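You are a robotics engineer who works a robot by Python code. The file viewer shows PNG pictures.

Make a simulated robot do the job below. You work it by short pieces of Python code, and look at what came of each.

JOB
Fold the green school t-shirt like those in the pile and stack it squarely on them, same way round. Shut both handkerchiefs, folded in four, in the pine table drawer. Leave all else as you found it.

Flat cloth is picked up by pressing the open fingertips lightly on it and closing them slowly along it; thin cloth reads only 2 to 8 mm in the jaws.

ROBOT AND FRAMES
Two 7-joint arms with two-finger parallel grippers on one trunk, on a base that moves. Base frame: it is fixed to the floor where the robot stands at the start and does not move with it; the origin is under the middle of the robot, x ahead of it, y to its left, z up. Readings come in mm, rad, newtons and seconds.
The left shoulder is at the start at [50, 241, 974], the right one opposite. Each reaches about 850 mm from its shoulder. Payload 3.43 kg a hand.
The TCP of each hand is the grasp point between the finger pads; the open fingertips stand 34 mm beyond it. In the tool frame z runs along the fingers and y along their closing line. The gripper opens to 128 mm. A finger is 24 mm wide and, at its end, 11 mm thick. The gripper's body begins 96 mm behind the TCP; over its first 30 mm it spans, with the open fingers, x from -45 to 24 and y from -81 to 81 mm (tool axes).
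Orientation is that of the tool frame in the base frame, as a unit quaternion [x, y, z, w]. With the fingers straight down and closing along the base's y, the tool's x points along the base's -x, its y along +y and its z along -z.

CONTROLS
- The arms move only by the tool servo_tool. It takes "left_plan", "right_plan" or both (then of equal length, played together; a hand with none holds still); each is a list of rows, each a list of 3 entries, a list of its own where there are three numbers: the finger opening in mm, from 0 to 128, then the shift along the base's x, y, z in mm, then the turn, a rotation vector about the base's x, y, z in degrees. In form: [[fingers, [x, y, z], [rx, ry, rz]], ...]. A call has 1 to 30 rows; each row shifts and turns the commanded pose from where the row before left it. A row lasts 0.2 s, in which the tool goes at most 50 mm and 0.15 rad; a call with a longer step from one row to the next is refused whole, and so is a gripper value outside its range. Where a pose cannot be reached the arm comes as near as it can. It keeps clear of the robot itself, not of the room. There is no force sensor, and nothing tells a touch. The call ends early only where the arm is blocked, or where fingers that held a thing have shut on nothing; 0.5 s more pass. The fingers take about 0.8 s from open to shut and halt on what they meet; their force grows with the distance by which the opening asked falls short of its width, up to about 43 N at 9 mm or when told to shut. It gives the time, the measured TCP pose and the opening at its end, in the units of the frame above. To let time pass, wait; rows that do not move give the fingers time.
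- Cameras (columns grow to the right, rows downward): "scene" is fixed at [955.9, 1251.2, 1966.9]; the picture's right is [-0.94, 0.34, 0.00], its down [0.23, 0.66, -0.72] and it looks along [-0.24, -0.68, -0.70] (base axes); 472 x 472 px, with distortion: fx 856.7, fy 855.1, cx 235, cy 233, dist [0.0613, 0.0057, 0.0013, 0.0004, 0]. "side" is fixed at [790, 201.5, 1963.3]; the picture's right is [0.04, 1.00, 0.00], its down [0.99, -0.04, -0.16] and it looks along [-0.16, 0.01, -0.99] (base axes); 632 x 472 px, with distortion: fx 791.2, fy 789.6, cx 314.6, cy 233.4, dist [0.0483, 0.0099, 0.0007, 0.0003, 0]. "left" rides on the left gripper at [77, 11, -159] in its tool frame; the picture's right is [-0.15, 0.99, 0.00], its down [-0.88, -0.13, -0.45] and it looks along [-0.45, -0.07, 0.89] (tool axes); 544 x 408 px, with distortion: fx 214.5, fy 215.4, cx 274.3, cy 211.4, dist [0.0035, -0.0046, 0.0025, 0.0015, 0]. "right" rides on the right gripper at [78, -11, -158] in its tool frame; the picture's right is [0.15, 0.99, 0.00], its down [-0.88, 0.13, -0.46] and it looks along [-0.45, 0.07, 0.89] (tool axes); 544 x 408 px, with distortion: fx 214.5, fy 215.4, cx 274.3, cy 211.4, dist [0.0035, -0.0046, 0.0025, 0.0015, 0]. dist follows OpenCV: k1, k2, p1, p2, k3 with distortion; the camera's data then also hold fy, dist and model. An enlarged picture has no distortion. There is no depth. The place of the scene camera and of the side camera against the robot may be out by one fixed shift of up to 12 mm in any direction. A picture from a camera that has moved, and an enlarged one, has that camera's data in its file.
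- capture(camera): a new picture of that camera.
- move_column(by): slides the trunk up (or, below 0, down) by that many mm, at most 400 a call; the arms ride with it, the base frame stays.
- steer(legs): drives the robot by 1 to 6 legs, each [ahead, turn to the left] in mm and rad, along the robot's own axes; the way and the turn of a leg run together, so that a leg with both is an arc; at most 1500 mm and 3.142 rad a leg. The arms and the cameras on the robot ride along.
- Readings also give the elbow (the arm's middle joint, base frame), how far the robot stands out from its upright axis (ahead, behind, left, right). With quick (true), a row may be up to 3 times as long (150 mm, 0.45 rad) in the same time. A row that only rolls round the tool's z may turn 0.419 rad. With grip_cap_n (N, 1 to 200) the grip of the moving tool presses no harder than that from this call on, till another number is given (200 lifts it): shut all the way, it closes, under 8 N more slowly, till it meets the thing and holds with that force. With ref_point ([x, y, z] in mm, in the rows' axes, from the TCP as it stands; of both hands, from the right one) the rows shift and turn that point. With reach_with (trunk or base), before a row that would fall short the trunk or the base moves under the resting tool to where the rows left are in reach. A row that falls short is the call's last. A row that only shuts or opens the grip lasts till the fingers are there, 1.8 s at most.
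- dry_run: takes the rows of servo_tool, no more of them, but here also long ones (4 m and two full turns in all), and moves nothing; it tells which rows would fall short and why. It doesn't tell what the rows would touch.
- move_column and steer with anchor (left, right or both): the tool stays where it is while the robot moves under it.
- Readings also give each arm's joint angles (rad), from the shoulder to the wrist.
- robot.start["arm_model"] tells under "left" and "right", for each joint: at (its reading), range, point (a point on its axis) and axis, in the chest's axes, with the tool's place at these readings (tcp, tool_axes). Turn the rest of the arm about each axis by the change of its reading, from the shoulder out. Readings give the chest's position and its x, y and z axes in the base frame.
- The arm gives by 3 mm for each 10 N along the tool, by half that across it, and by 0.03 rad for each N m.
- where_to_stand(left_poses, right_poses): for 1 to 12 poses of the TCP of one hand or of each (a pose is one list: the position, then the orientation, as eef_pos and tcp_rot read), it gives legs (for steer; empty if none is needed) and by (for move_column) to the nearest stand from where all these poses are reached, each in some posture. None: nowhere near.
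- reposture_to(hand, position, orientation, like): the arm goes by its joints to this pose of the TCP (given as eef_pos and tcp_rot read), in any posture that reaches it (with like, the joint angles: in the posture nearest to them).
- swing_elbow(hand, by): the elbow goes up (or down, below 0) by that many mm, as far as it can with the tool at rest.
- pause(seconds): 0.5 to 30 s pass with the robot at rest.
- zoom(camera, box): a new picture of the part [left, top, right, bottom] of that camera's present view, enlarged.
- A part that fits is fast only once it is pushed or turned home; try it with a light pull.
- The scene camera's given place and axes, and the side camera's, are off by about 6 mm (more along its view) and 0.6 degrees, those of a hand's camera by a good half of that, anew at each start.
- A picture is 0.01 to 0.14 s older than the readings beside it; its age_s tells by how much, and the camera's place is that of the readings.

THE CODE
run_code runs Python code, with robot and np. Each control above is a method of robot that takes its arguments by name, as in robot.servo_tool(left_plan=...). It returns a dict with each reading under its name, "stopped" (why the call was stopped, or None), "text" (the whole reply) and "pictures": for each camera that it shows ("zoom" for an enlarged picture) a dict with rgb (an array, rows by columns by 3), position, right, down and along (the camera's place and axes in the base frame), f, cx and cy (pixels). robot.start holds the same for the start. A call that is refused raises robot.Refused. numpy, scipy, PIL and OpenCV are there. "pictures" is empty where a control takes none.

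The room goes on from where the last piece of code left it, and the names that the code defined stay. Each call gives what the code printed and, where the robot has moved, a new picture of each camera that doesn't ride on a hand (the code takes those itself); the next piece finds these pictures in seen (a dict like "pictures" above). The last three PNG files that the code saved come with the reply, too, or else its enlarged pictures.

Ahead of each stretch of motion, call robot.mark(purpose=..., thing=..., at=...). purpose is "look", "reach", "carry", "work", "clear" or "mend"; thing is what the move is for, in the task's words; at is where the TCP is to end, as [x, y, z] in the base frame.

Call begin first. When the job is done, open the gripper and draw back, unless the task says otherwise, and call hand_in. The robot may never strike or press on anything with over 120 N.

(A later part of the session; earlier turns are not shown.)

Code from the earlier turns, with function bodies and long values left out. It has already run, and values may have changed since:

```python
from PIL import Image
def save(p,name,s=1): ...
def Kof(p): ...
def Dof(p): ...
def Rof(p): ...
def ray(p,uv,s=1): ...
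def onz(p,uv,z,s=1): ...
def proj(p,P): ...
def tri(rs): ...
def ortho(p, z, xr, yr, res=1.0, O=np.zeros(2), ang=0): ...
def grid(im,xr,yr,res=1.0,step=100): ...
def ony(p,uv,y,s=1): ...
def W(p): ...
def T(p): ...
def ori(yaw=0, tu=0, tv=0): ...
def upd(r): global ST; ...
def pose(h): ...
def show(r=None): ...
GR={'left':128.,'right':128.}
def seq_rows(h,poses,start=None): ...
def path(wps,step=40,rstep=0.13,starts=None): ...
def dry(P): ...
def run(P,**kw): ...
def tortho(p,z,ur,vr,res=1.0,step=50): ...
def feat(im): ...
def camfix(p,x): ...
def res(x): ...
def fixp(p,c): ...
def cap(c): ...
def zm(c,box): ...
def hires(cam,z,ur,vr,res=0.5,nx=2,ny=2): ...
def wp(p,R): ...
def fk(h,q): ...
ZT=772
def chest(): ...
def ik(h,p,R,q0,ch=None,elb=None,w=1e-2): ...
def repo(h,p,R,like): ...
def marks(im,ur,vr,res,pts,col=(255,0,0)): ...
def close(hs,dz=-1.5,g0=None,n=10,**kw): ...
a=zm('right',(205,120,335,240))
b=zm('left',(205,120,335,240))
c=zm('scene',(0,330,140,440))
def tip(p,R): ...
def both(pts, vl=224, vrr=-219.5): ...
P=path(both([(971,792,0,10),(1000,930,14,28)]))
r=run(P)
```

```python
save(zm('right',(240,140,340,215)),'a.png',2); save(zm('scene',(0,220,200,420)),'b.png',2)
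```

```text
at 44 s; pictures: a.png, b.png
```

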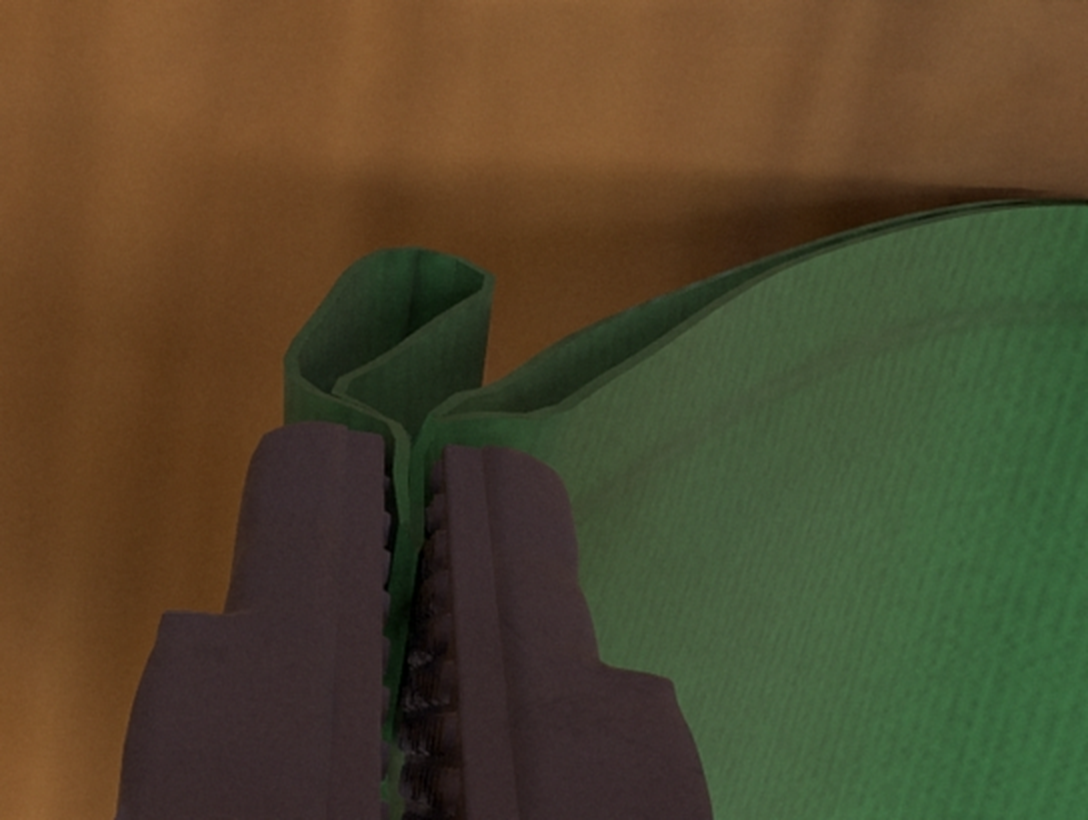

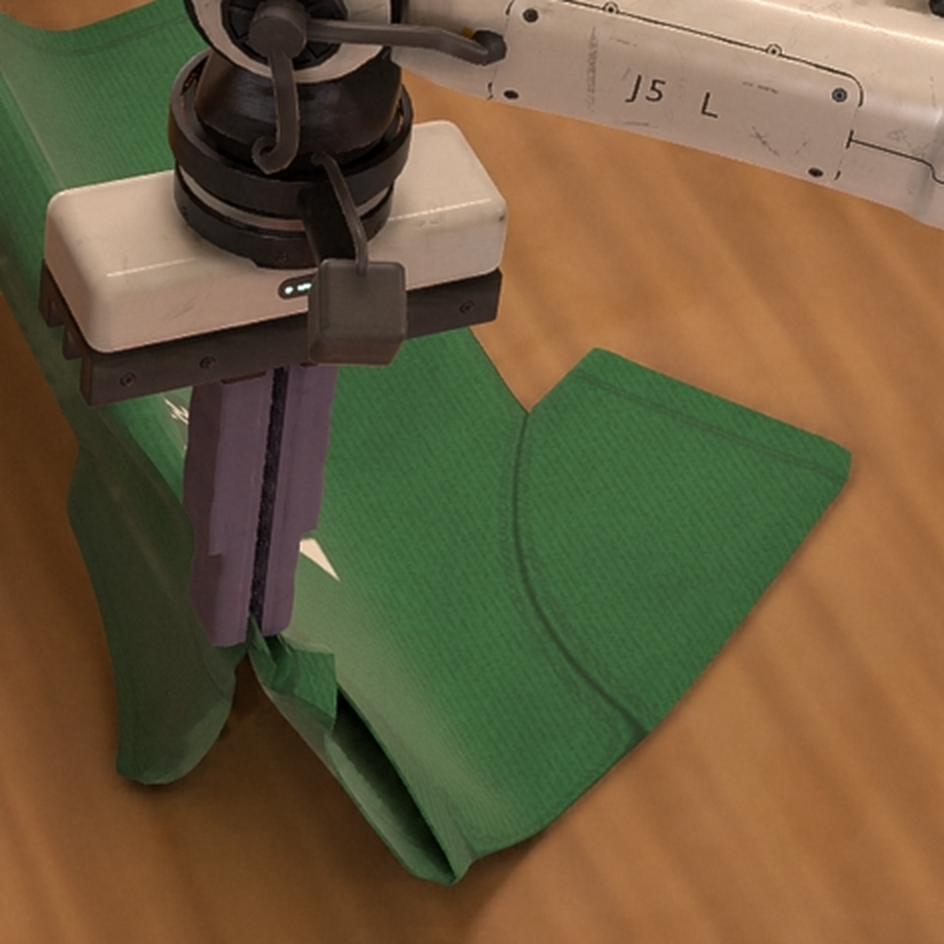

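```python
P=path(both([(1055,1060,30,28),(1110,1145,40,22)]))
r=run(P); show(r)
save(cap('right'),'a.png',2); save(cap('left'),'b.png',2)
```

```text
left uvz [1088.2  223.  1170.7] z_tool [0.65, -0.0, -0.76] y_tool [0.76, 0.0, 0.65] grip 3.2 q [1.665, 0.489, -1.045, 1.084, 1.009, -1.487, -1.093] elb [ 704.   344.7 1200. ]
right uvz [1087.9 -219.3 1170.8] z_tool [0.65, -0.0, -0.76] y_tool [-0.76, -0.0, -0.65] grip 3.6 q [1.696, 0.386, -1.108, 1.07, 1.0, -1.492, -0.993] elb [ 715.8 -367.9 1209. ]
t 46.3 base [376.5 -28.8] 10.6 chest [373.4, 40.6, 1163.3] [-335.0, 66.0]
at 47 s; pictures: scene, side, a.png, b.png
```

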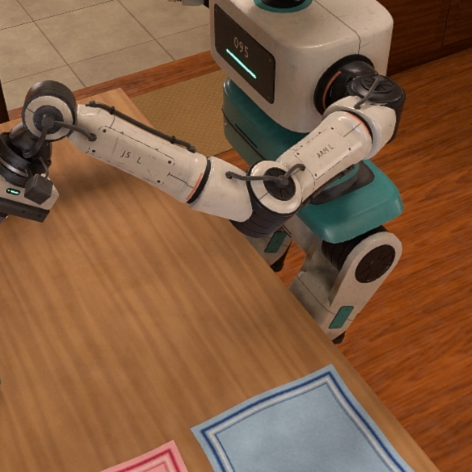

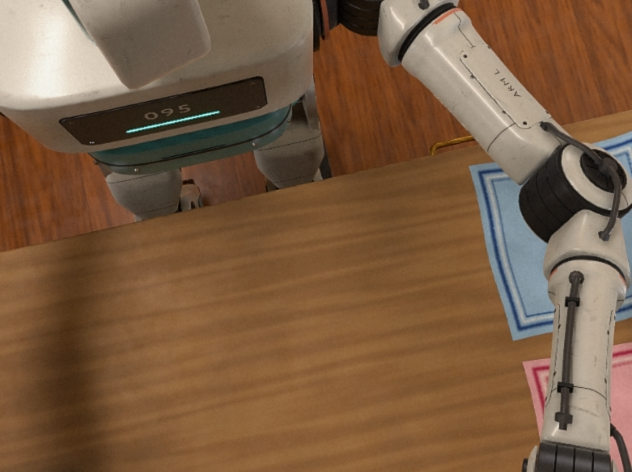

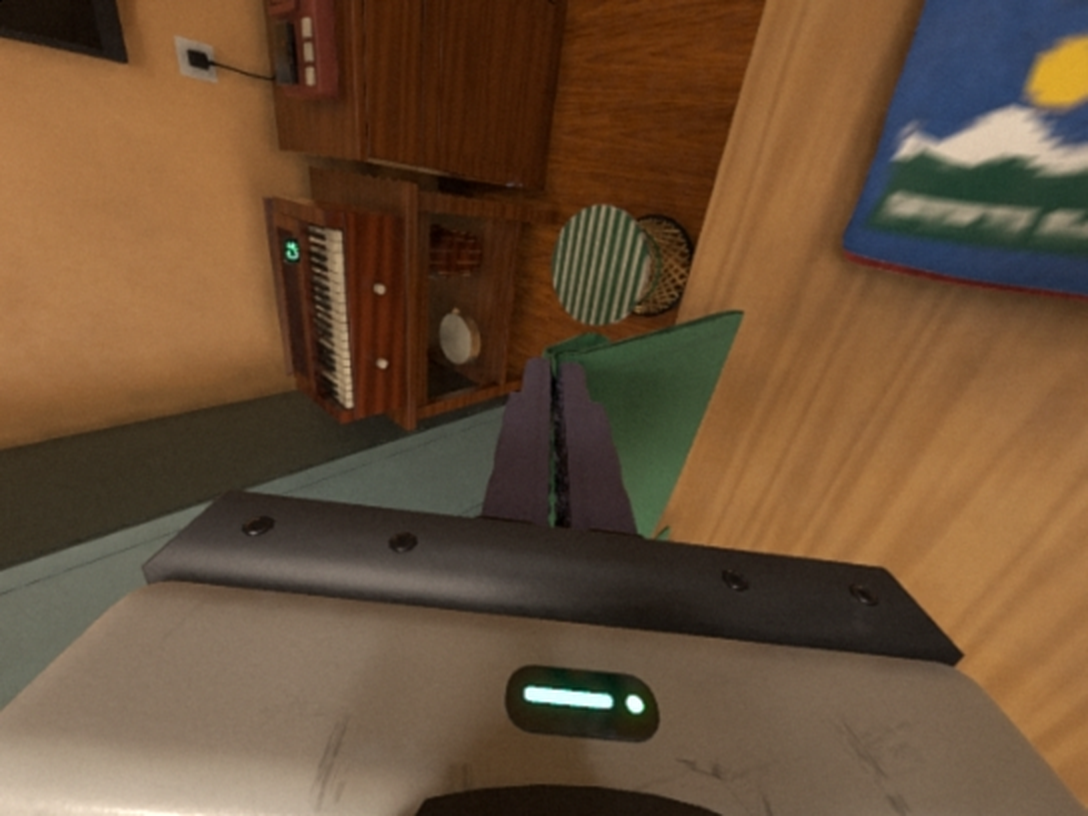

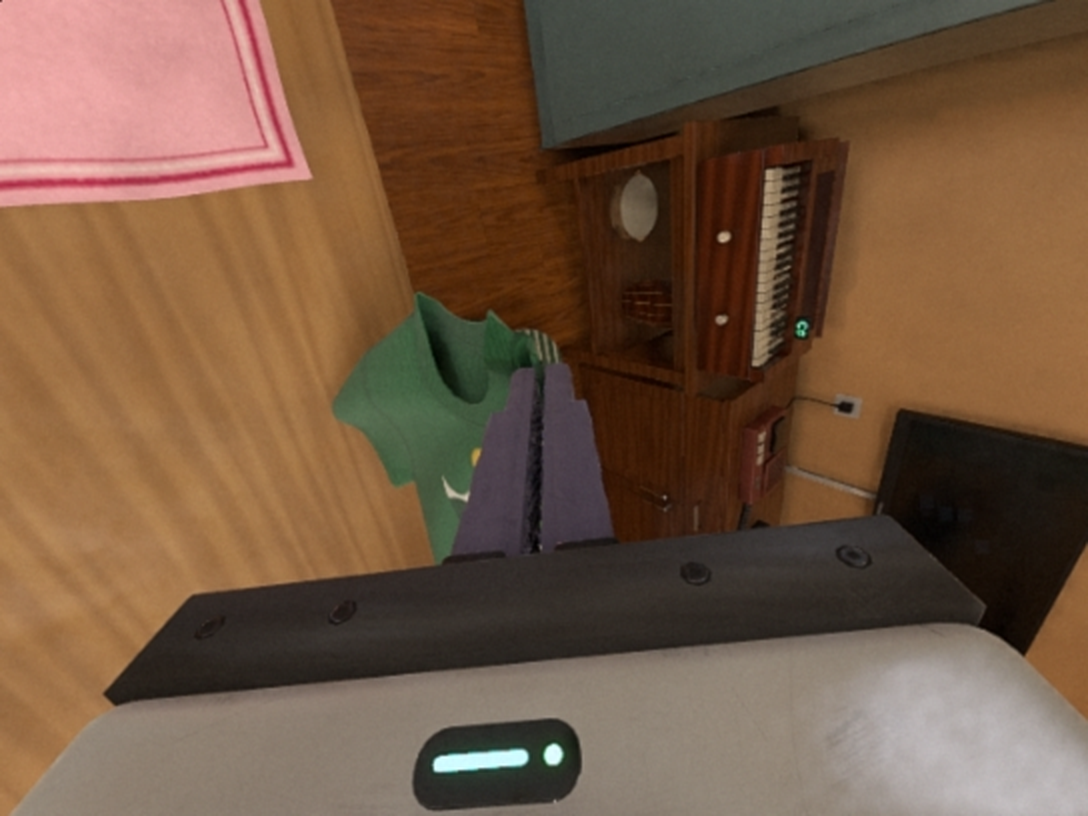

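```python
L3=cap('left');R3=cap('right')
for z in (772,790,810): print(z,T(onz(L3,(334,405),z,2)),T(onz(L3,(393,485),z+50,2)),T(onz(R3,(743,312),z+100,2)))
za=zm('left',(145,130,285,290)); save(za,'a.png',2); zb=zm('scene',(0,330,80,410)); save(zb,'b.png',1)
```

```text
772 [1077.1  132.6  772. ] [1096.    30.5  822. ] [1110.  -234.7  872. ]
790 [1074.3  138.4  790. ] [1092.1   40.7  840. ] [1105.2 -237.3  890. ]
810 [1071.1  144.8  810. ] [1087.9   52.1  860. ] [1099.8 -240.1  910. ]
at 48 s; pictures: a.png, b.png
```

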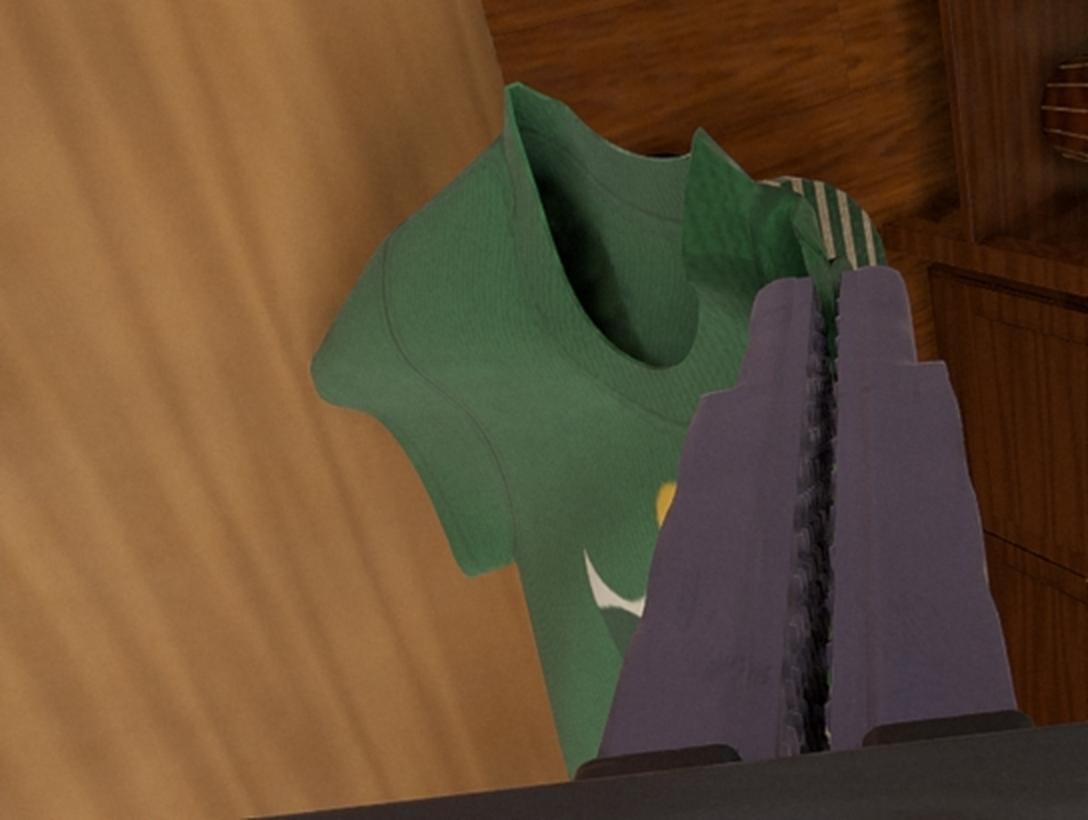

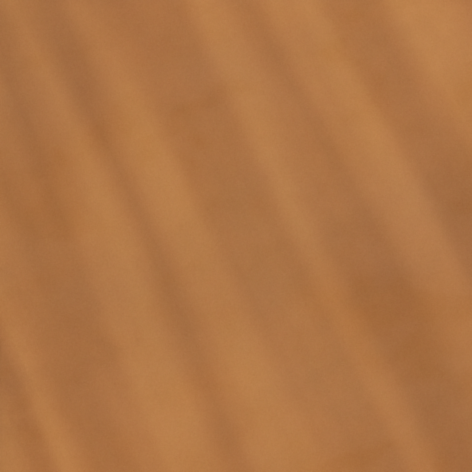

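```python
import time; time.sleep(1.5)
za=zm('left',(145,130,285,290)); save(za,'a.png',2)
zb=zm('right',(290,150,400,280)); save(zb,'b.png',2)
```

```text
at 48 s; pictures: a.png, b.png
```

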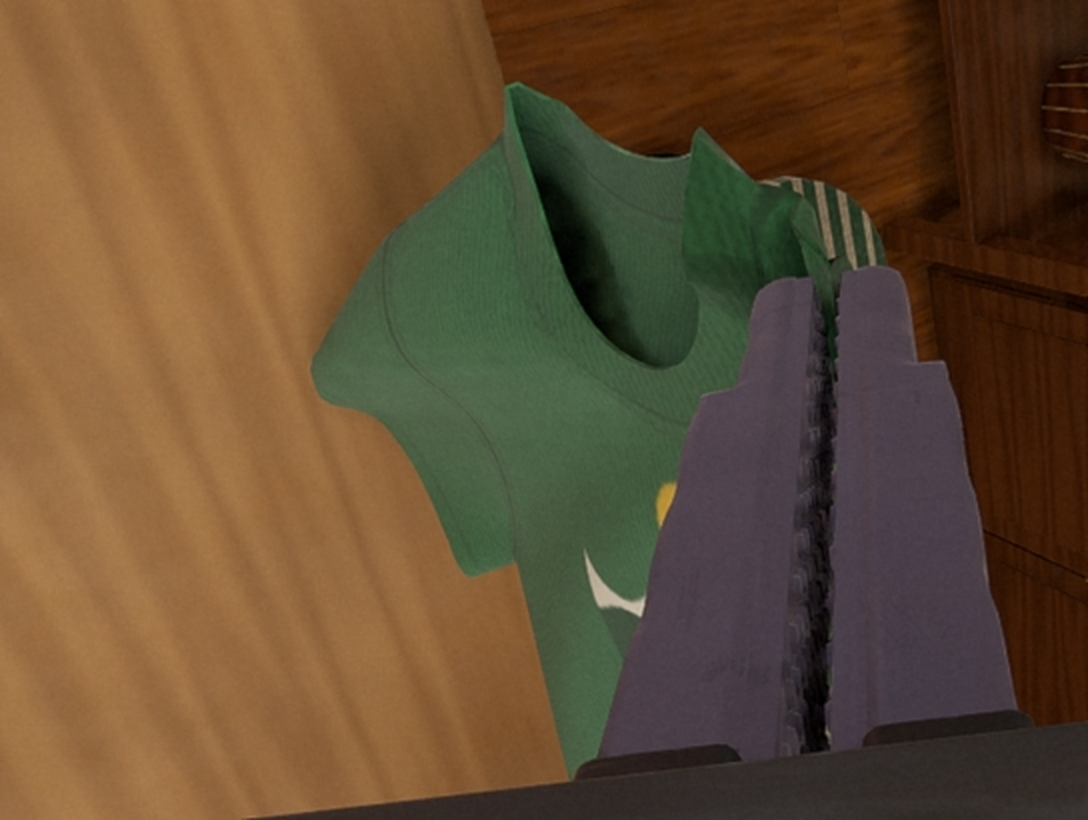

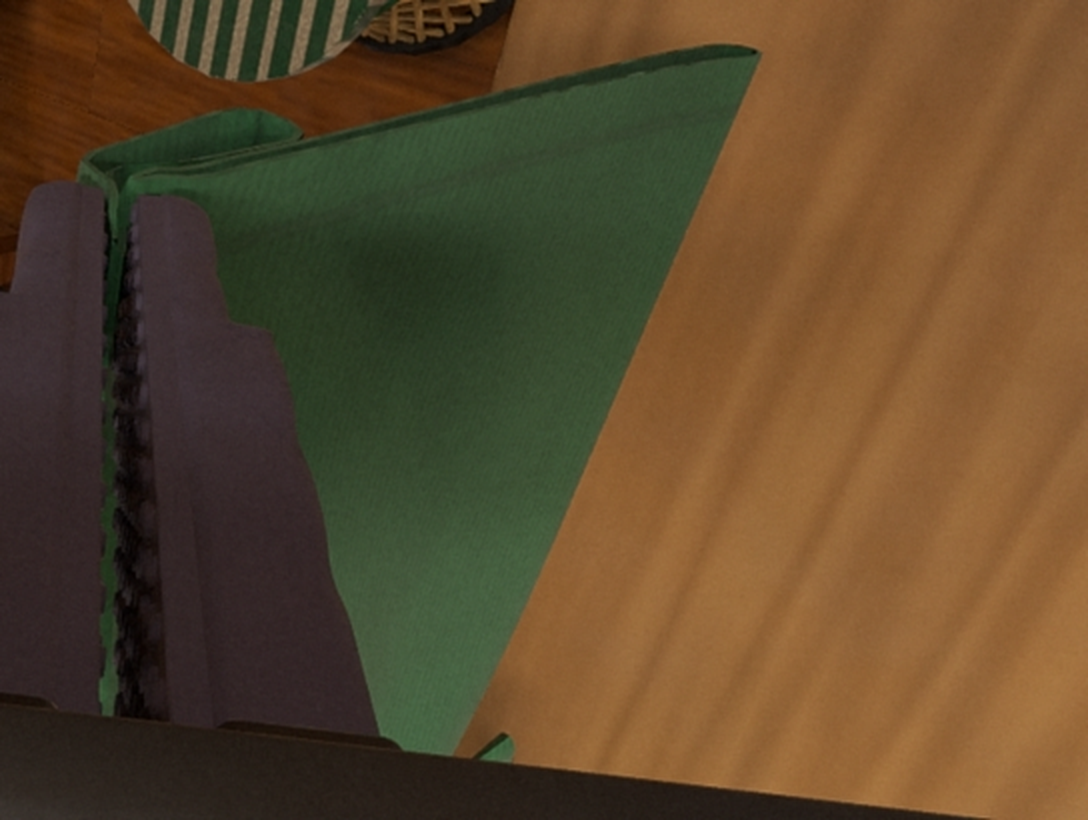

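```python
robot.mark(purpose='work',thing='green school t-shirt, lay face down with one side folded in',at=W((705,-220,814)).tolist())
P=path(both([(1095,1120,38,15),(1030,1095,34,22),(950,1030,27,26),(850,930,17,28),(775,850,9,26)])); dry(P)
r=run(P); show(r)
save(cap('right'),'a.png',2); save(cap('left'),'b.png',2)
```

```text
20 rows: every row is in reach
left uvz [770.  224.2 883.4] z_tool [0.15, 0.0, -0.99] y_tool [0.99, 0.0, 0.15] grip 3.2 q [1.04, 1.059, -1.134, 2.194, 1.215, -1.614, -0.517] elb [ 573.4  476.2 1086. ]
right uvz [ 770.1 -219.7  882.6] z_tool [0.15, 0.0, -0.99] y_tool [-0.99, 0.0, -0.15] grip 3.6 q [1.131, 0.881, -1.246, 2.183, 1.187, -1.658, -0.346] elb [ 619.5 -494.7 1079. ]
t 52.5 base [376.6 -28.8] 10.6 chest [373.3, 40.5, 1163.8] [-335.0, 66.0]
at 53 s; pictures: scene, side, a.png, b.png
```

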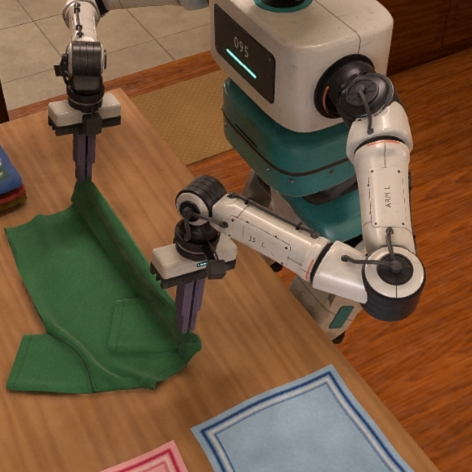

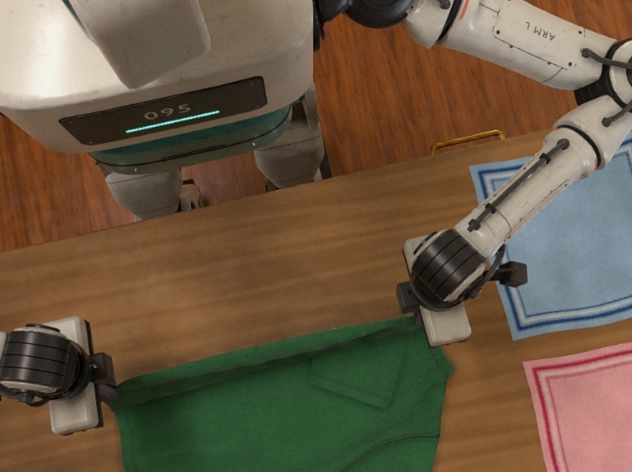

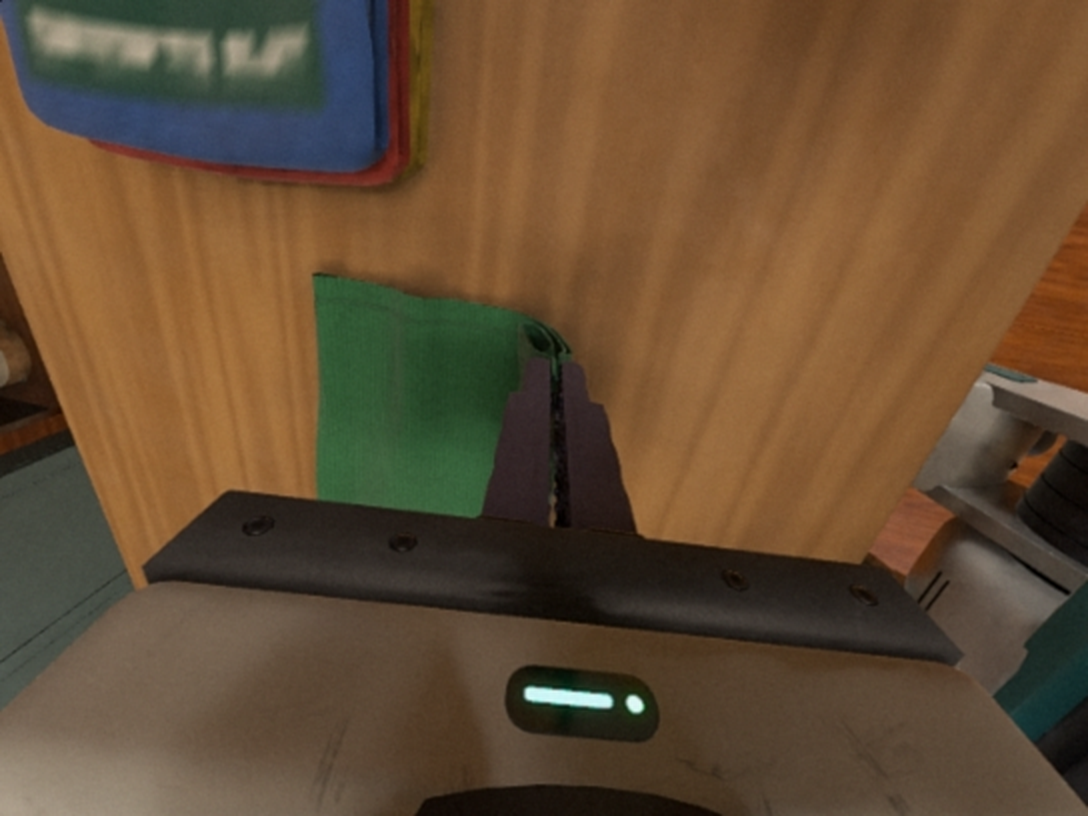

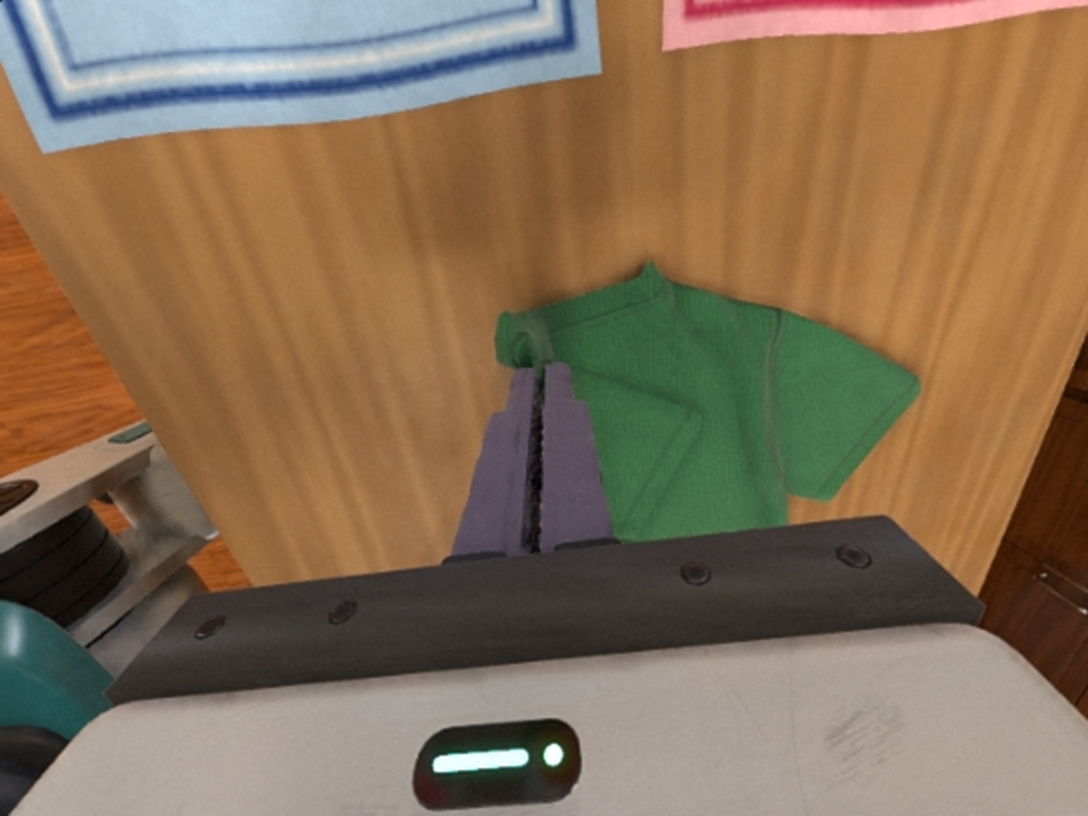

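```python
L3=cap('left');R3=cap('right')
print('hem far',T(onz(R3,(314,274),775,2)),T(onz(R3,(317,497),775,2)))
print('sleeve tip',T(onz(L3,(920,382),775,2)),'low',T(onz(L3,(830,499),775,2)),'armpit',T(onz(L3,(789,497),775,2)),'collar',T(onz(L3,(652,262),775,2)))
save(zm('scene',(0,160,240,400)),'a.png',2); save(zm('right',(140,120,310,250)),'b.png',2)
```

```text
hem far [ 949.  -234.3  775. ] [966.4 -49.3 775. ]
sleeve tip [1064.6  138.7  775. ] low [1004.7   42.9  775. ] armpit [966.1  55.1 775. ] collar [856.5 261.4 775. ]
at 53 s; pictures: a.png, b.png
```

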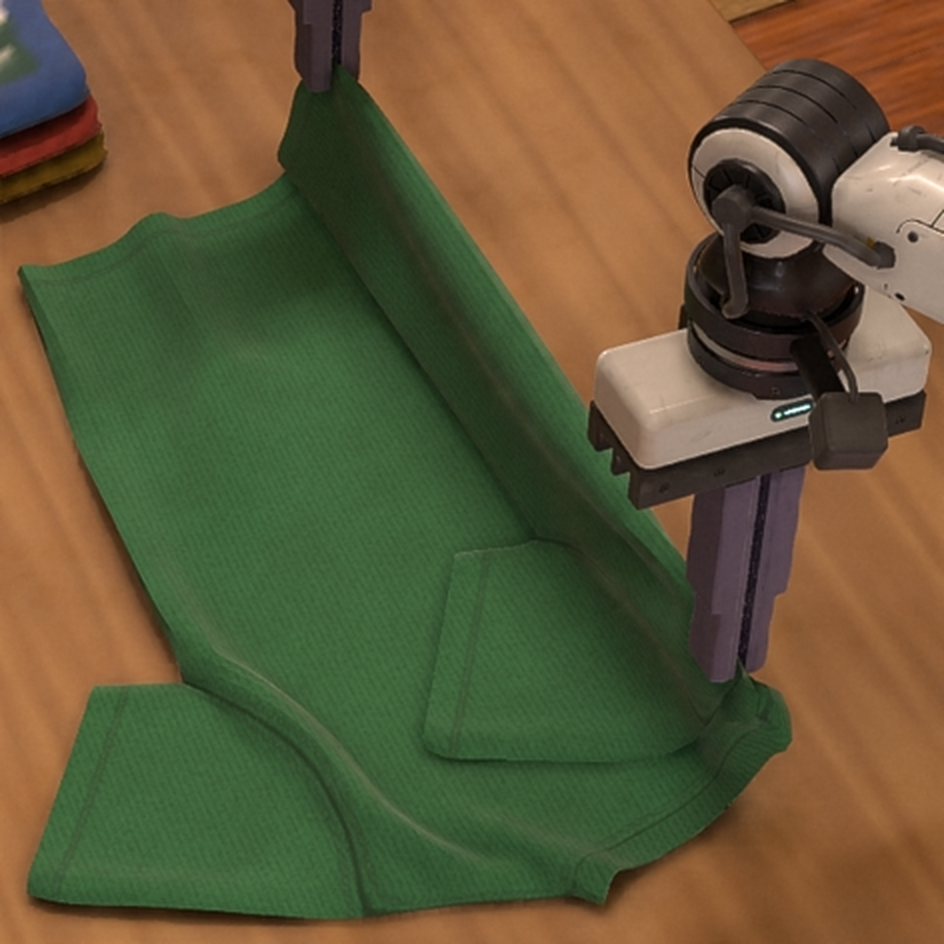

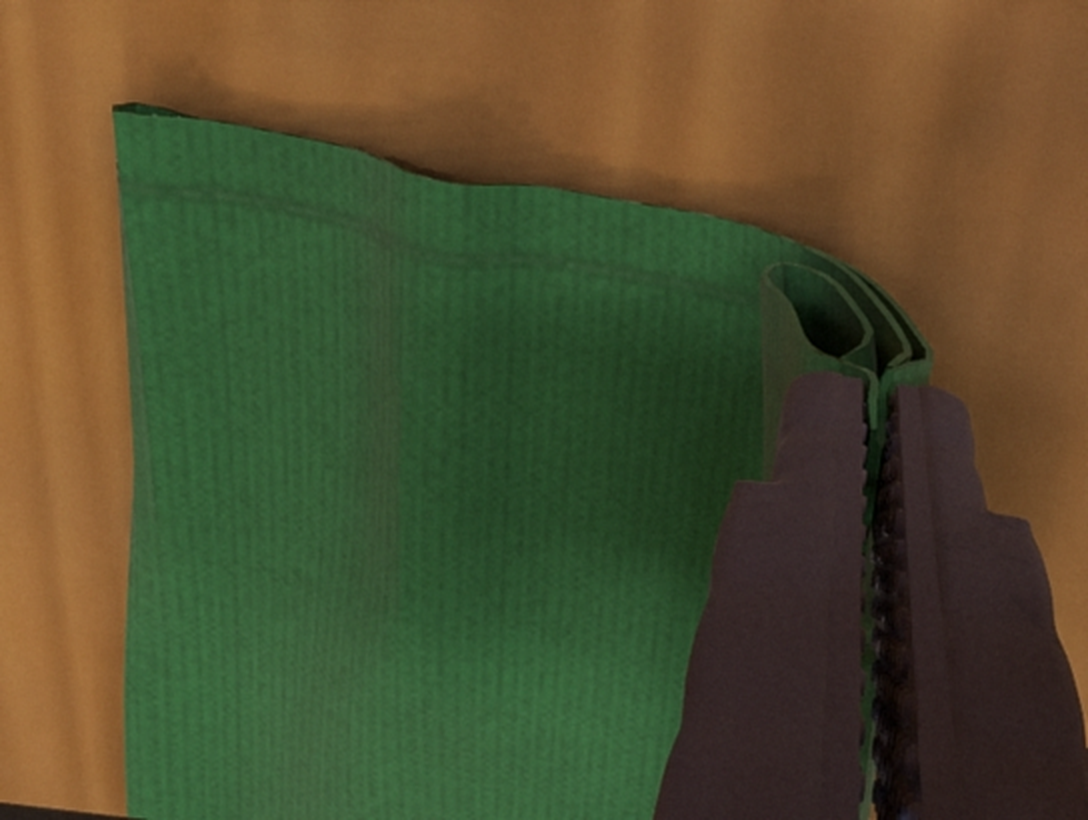

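```python
P=path(both([(730,808,8,22),(690,786,8,14)])); dry(P)
r=run(P); show(r)
save(zm('scene',(0,150,260,410)),'a.png',2); save(zm('right',(140,120,310,250)),'b.png',2); save(zm('left',(215,110,385,240)),'c.png',2)
```

```text
7 rows: every row is in reach
left uvz [685.3 224.6 819.7] z_tool [0.14, -0.0, -0.99] y_tool [0.99, 0.0, 0.14] grip 3.2 q [0.817, 1.196, -1.243, 2.419, 0.983, -1.463, -0.368] elb [ 524.2  496.3 1079. ]
right uvz [ 685.6 -219.4  820.4] z_tool [0.14, -0.0, -0.99] y_tool [-0.99, -0.0, -0.14] grip 3.6 q [0.934, 0.963, -1.37, 2.405, 0.948, -1.585, -0.178] elb [ 582.  -511.3 1052. ]
t 54.8 base [376.6 -28.8] 10.6 chest [373.4, 40.5, 1163.8] [-335.0, 66.0]
at 55 s; pictures: scene, side, a.png, b.png, c.png
```

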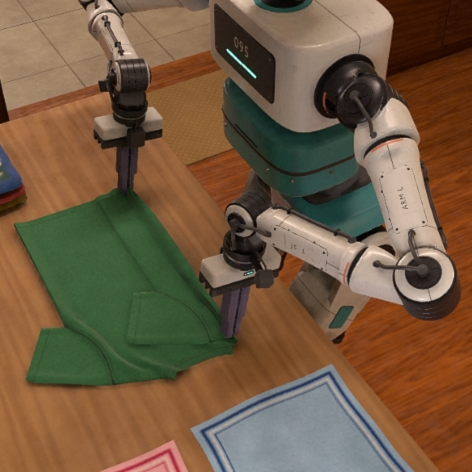

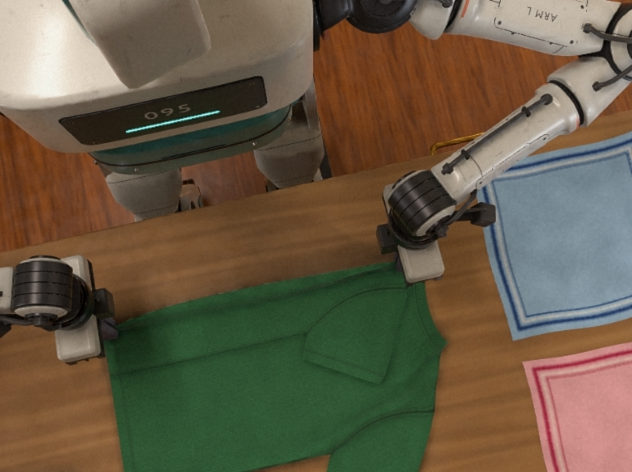

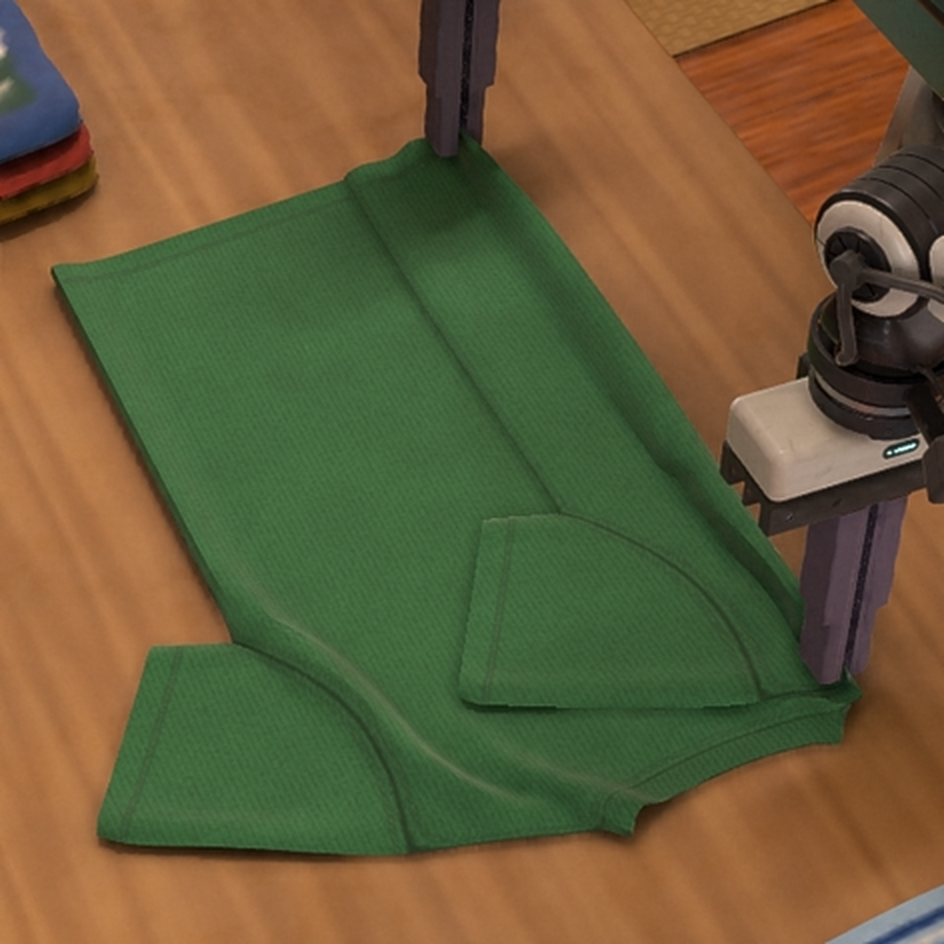

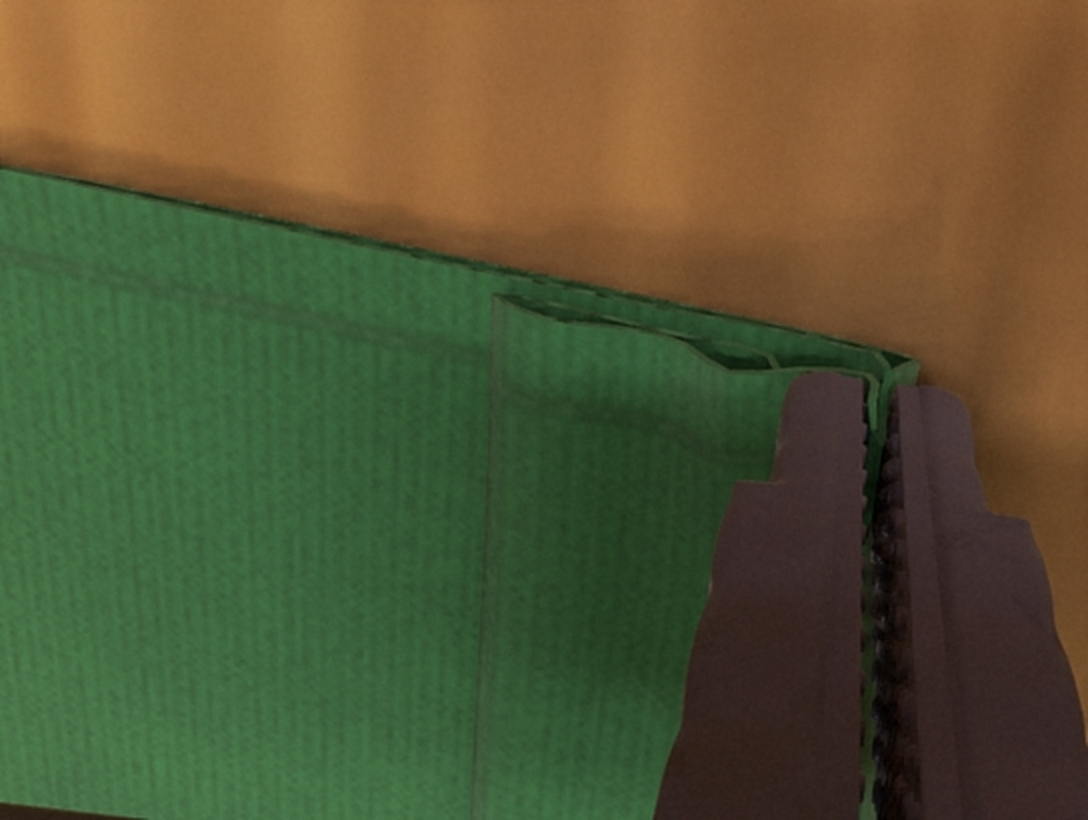

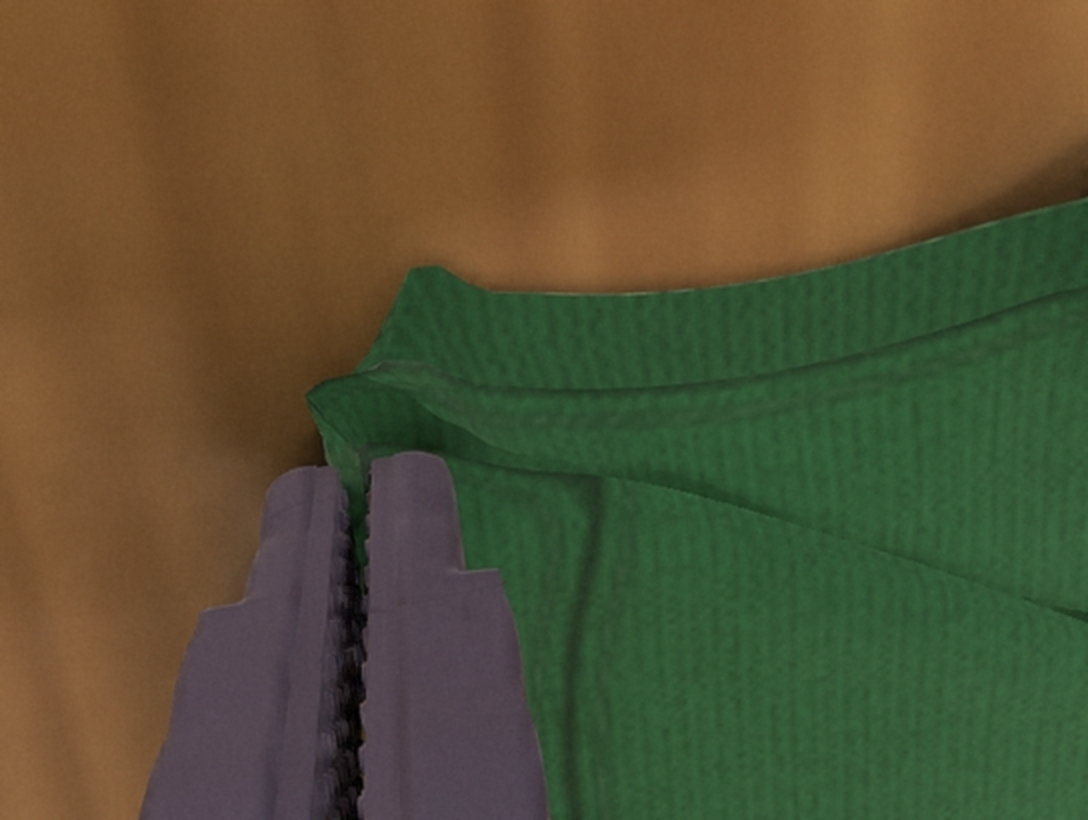

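```python
robot.mark(purpose='clear',thing='green school t-shirt',at=W((690,-220,880)).tolist())
P=path(both([(676,786,6,50)])); 
P={h:[(p,R,34.) for p,R,g in P[h]] for h in P}
r=run(P)
robot.mark(purpose='reach',thing='green school t-shirt, far hem corner and sleeve',at=W((930,-220,807)).tolist())
P=path({'left':[(tip((680,224,835),ori(-90,0)),ori(-90,0),34,25),(tip((800,200,880),ori(-125,5)),ori(-125,5),34,35),(tip((1020,138,850),ori(-180,20)),ori(-180,20),34,35)],
        'right':[(tip((680,-220,835),ori(90,0)),ori(90,0),34,25),(tip((780,-220,870),ori(90,0)),None,34,35),(tip((930,-220,845),ori(90,0)),None,34,35)]})
d=dry(P)
if 'every row' in d['text']: r=run(P); show(r)
```

```text
16 rows: every row is in reach
left uvz [1009.   138.1  881.7] z_tool [0.33, 0.0, -0.94] y_tool [-0.0, -1.0, -0.0] grip 34.2 q [1.323, 0.459, -1.349, 1.267, 1.084, -1.37, -2.346] elb [ 703.1  334.7 1098. ]
right uvz [ 929.7 -219.5  879.9] z_tool [-0.0, -0.0, -1.0] y_tool [-1.0, -0.0, 0.0] grip 33.6 q [1.285, 0.513, -1.246, 1.295, 1.281, -1.677, -0.843] elb [ 695.  -403.8 1091. ]
t 59.6 base [376.5 -28.8] 10.6 chest [373.2, 40.6, 1163.8] [-335.0, 66.0]
at 60 s; pictures: scene, side
```

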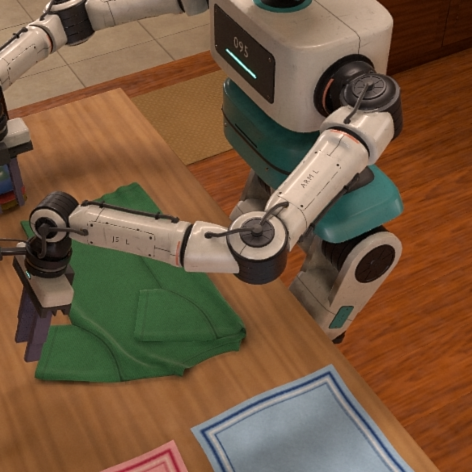

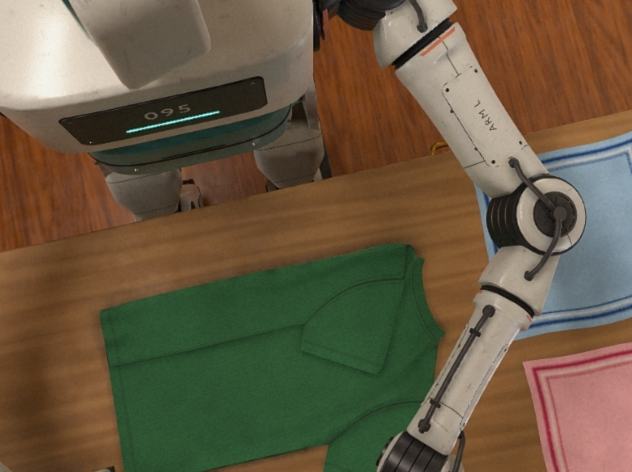

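```python
def view(cam,z,ur,vr,res=0.5,pts=(),step=50,n=2):
    return marks(grid(hires(cam,z,ur,vr,res,n,n),ur,vr,res,step),ur,vr,res,pts)
u1=(620,1100);v1=(-290,310)
Image.fromarray(view('side',778,u1,v1)).save('a.png')
Image.fromarray(view('scene',778,u1,v1)).save('b.png')
Image.fromarray(np.hstack([view('right',776,(800,1100),(-300,-100),0.4),view('left',776,(800,1100),(0,280),0.4)])).save('c.png')
```

```text
at 60 s; pictures: a.png, b.png, c.png
```

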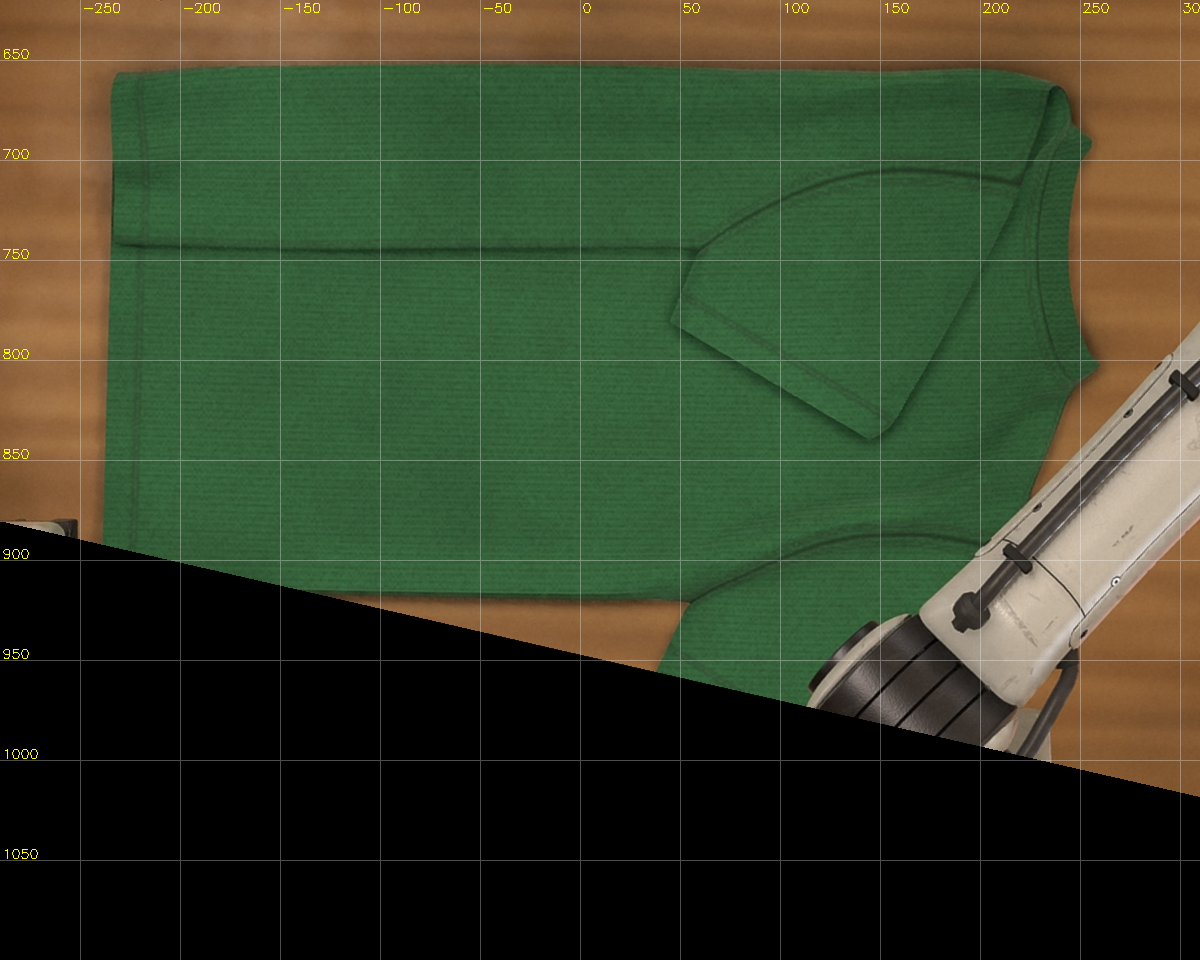

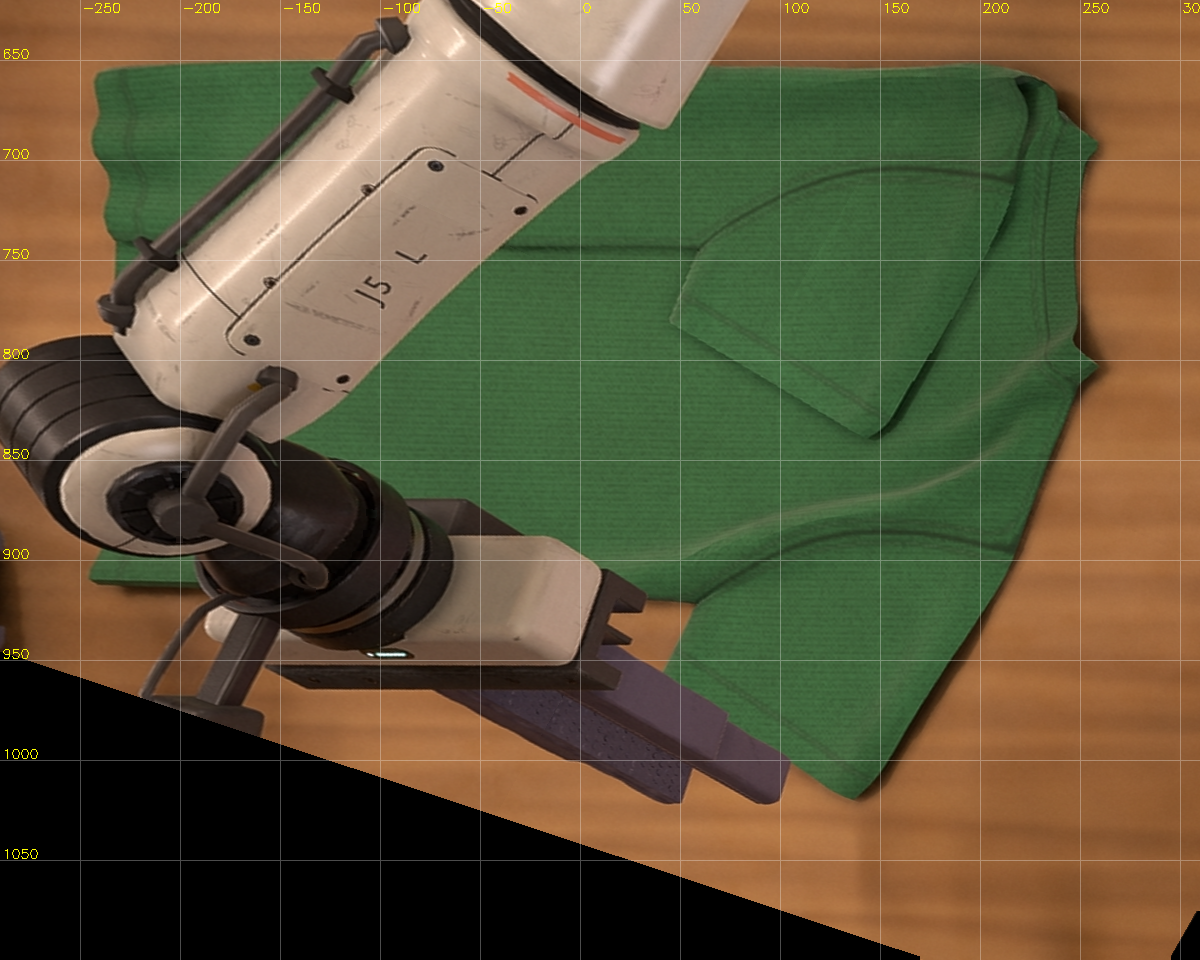

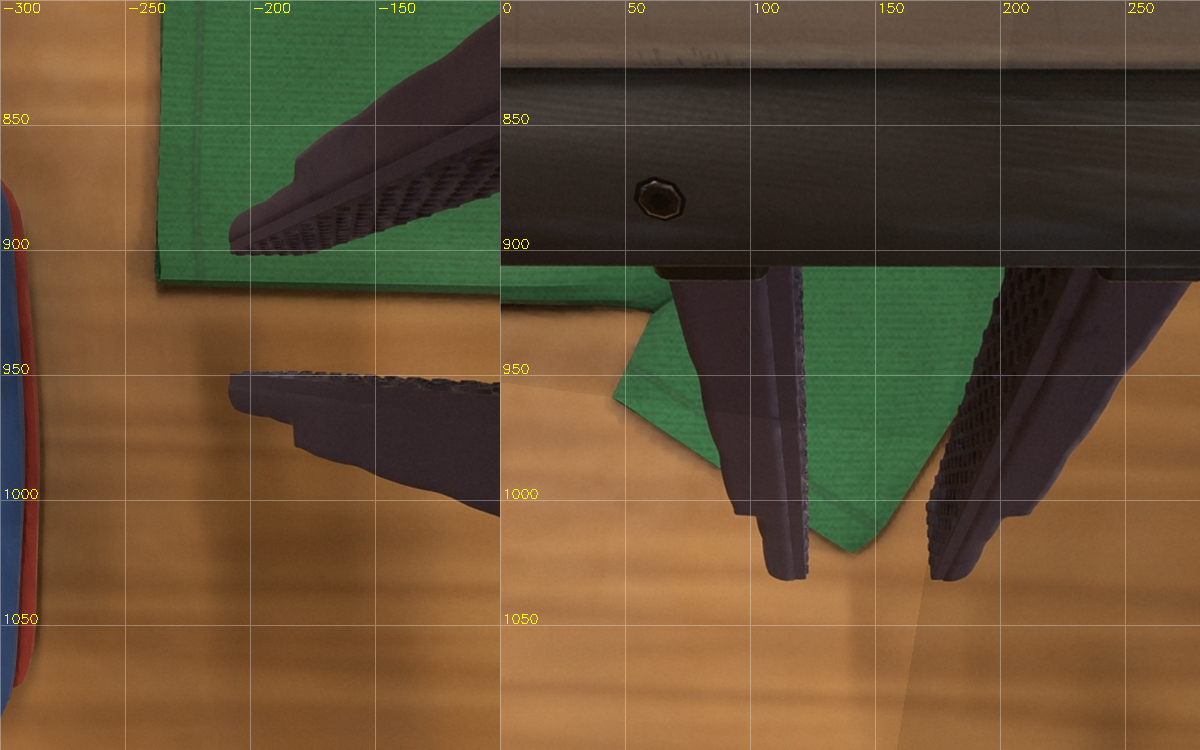

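```python
robot.mark(purpose='reach',thing='green school t-shirt, far hem corner and sleeve',at=W((905,-223,805)).tolist())
RL=ori(-180,14)
P=path({'left':[(tip((1003,133,790),RL),RL,34,25),(tip((1003,133,773.5),RL),RL,34,6)],
        'right':[(tip((905,-223,788),ori(90)),ori(90),30,25),(tip((905,-223,771),ori(90)),None,30,6)]})
d=dry(P)
if 'every row' in d['text']:
    r=run(P); show(r)
    a=zm('right',(205,130,335,230)); b=zm('left',(205,130,335,230)); save(a,'a.png',1.5); save(b,'b.png',1.5)
```

```text
6 rows: every row is in reach
left uvz [994.5 132.6 807.9] z_tool [0.25, -0.0, -0.97] y_tool [0.01, -1.0, 0.0] grip 34.2 q [1.218, 0.401, -1.372, 1.154, 1.079, -1.304, -2.375] elb [ 701.1  317.8 1066. ]
right uvz [ 904.9 -223.3  806.7] z_tool [0.0, 0.0, -1.0] y_tool [-1.0, -0.0, -0.0] grip 30.6 q [1.138, 0.564, -1.274, 1.375, 1.206, -1.546, -0.81] elb [ 674.3 -417.3 1055. ]
t 61.2 base [376.5 -28.8] 10.6 chest [372.8, 40.5, 1164.0] [-335.0, 66.0]
at 61 s; pictures: scene, side, a.png, b.png
```

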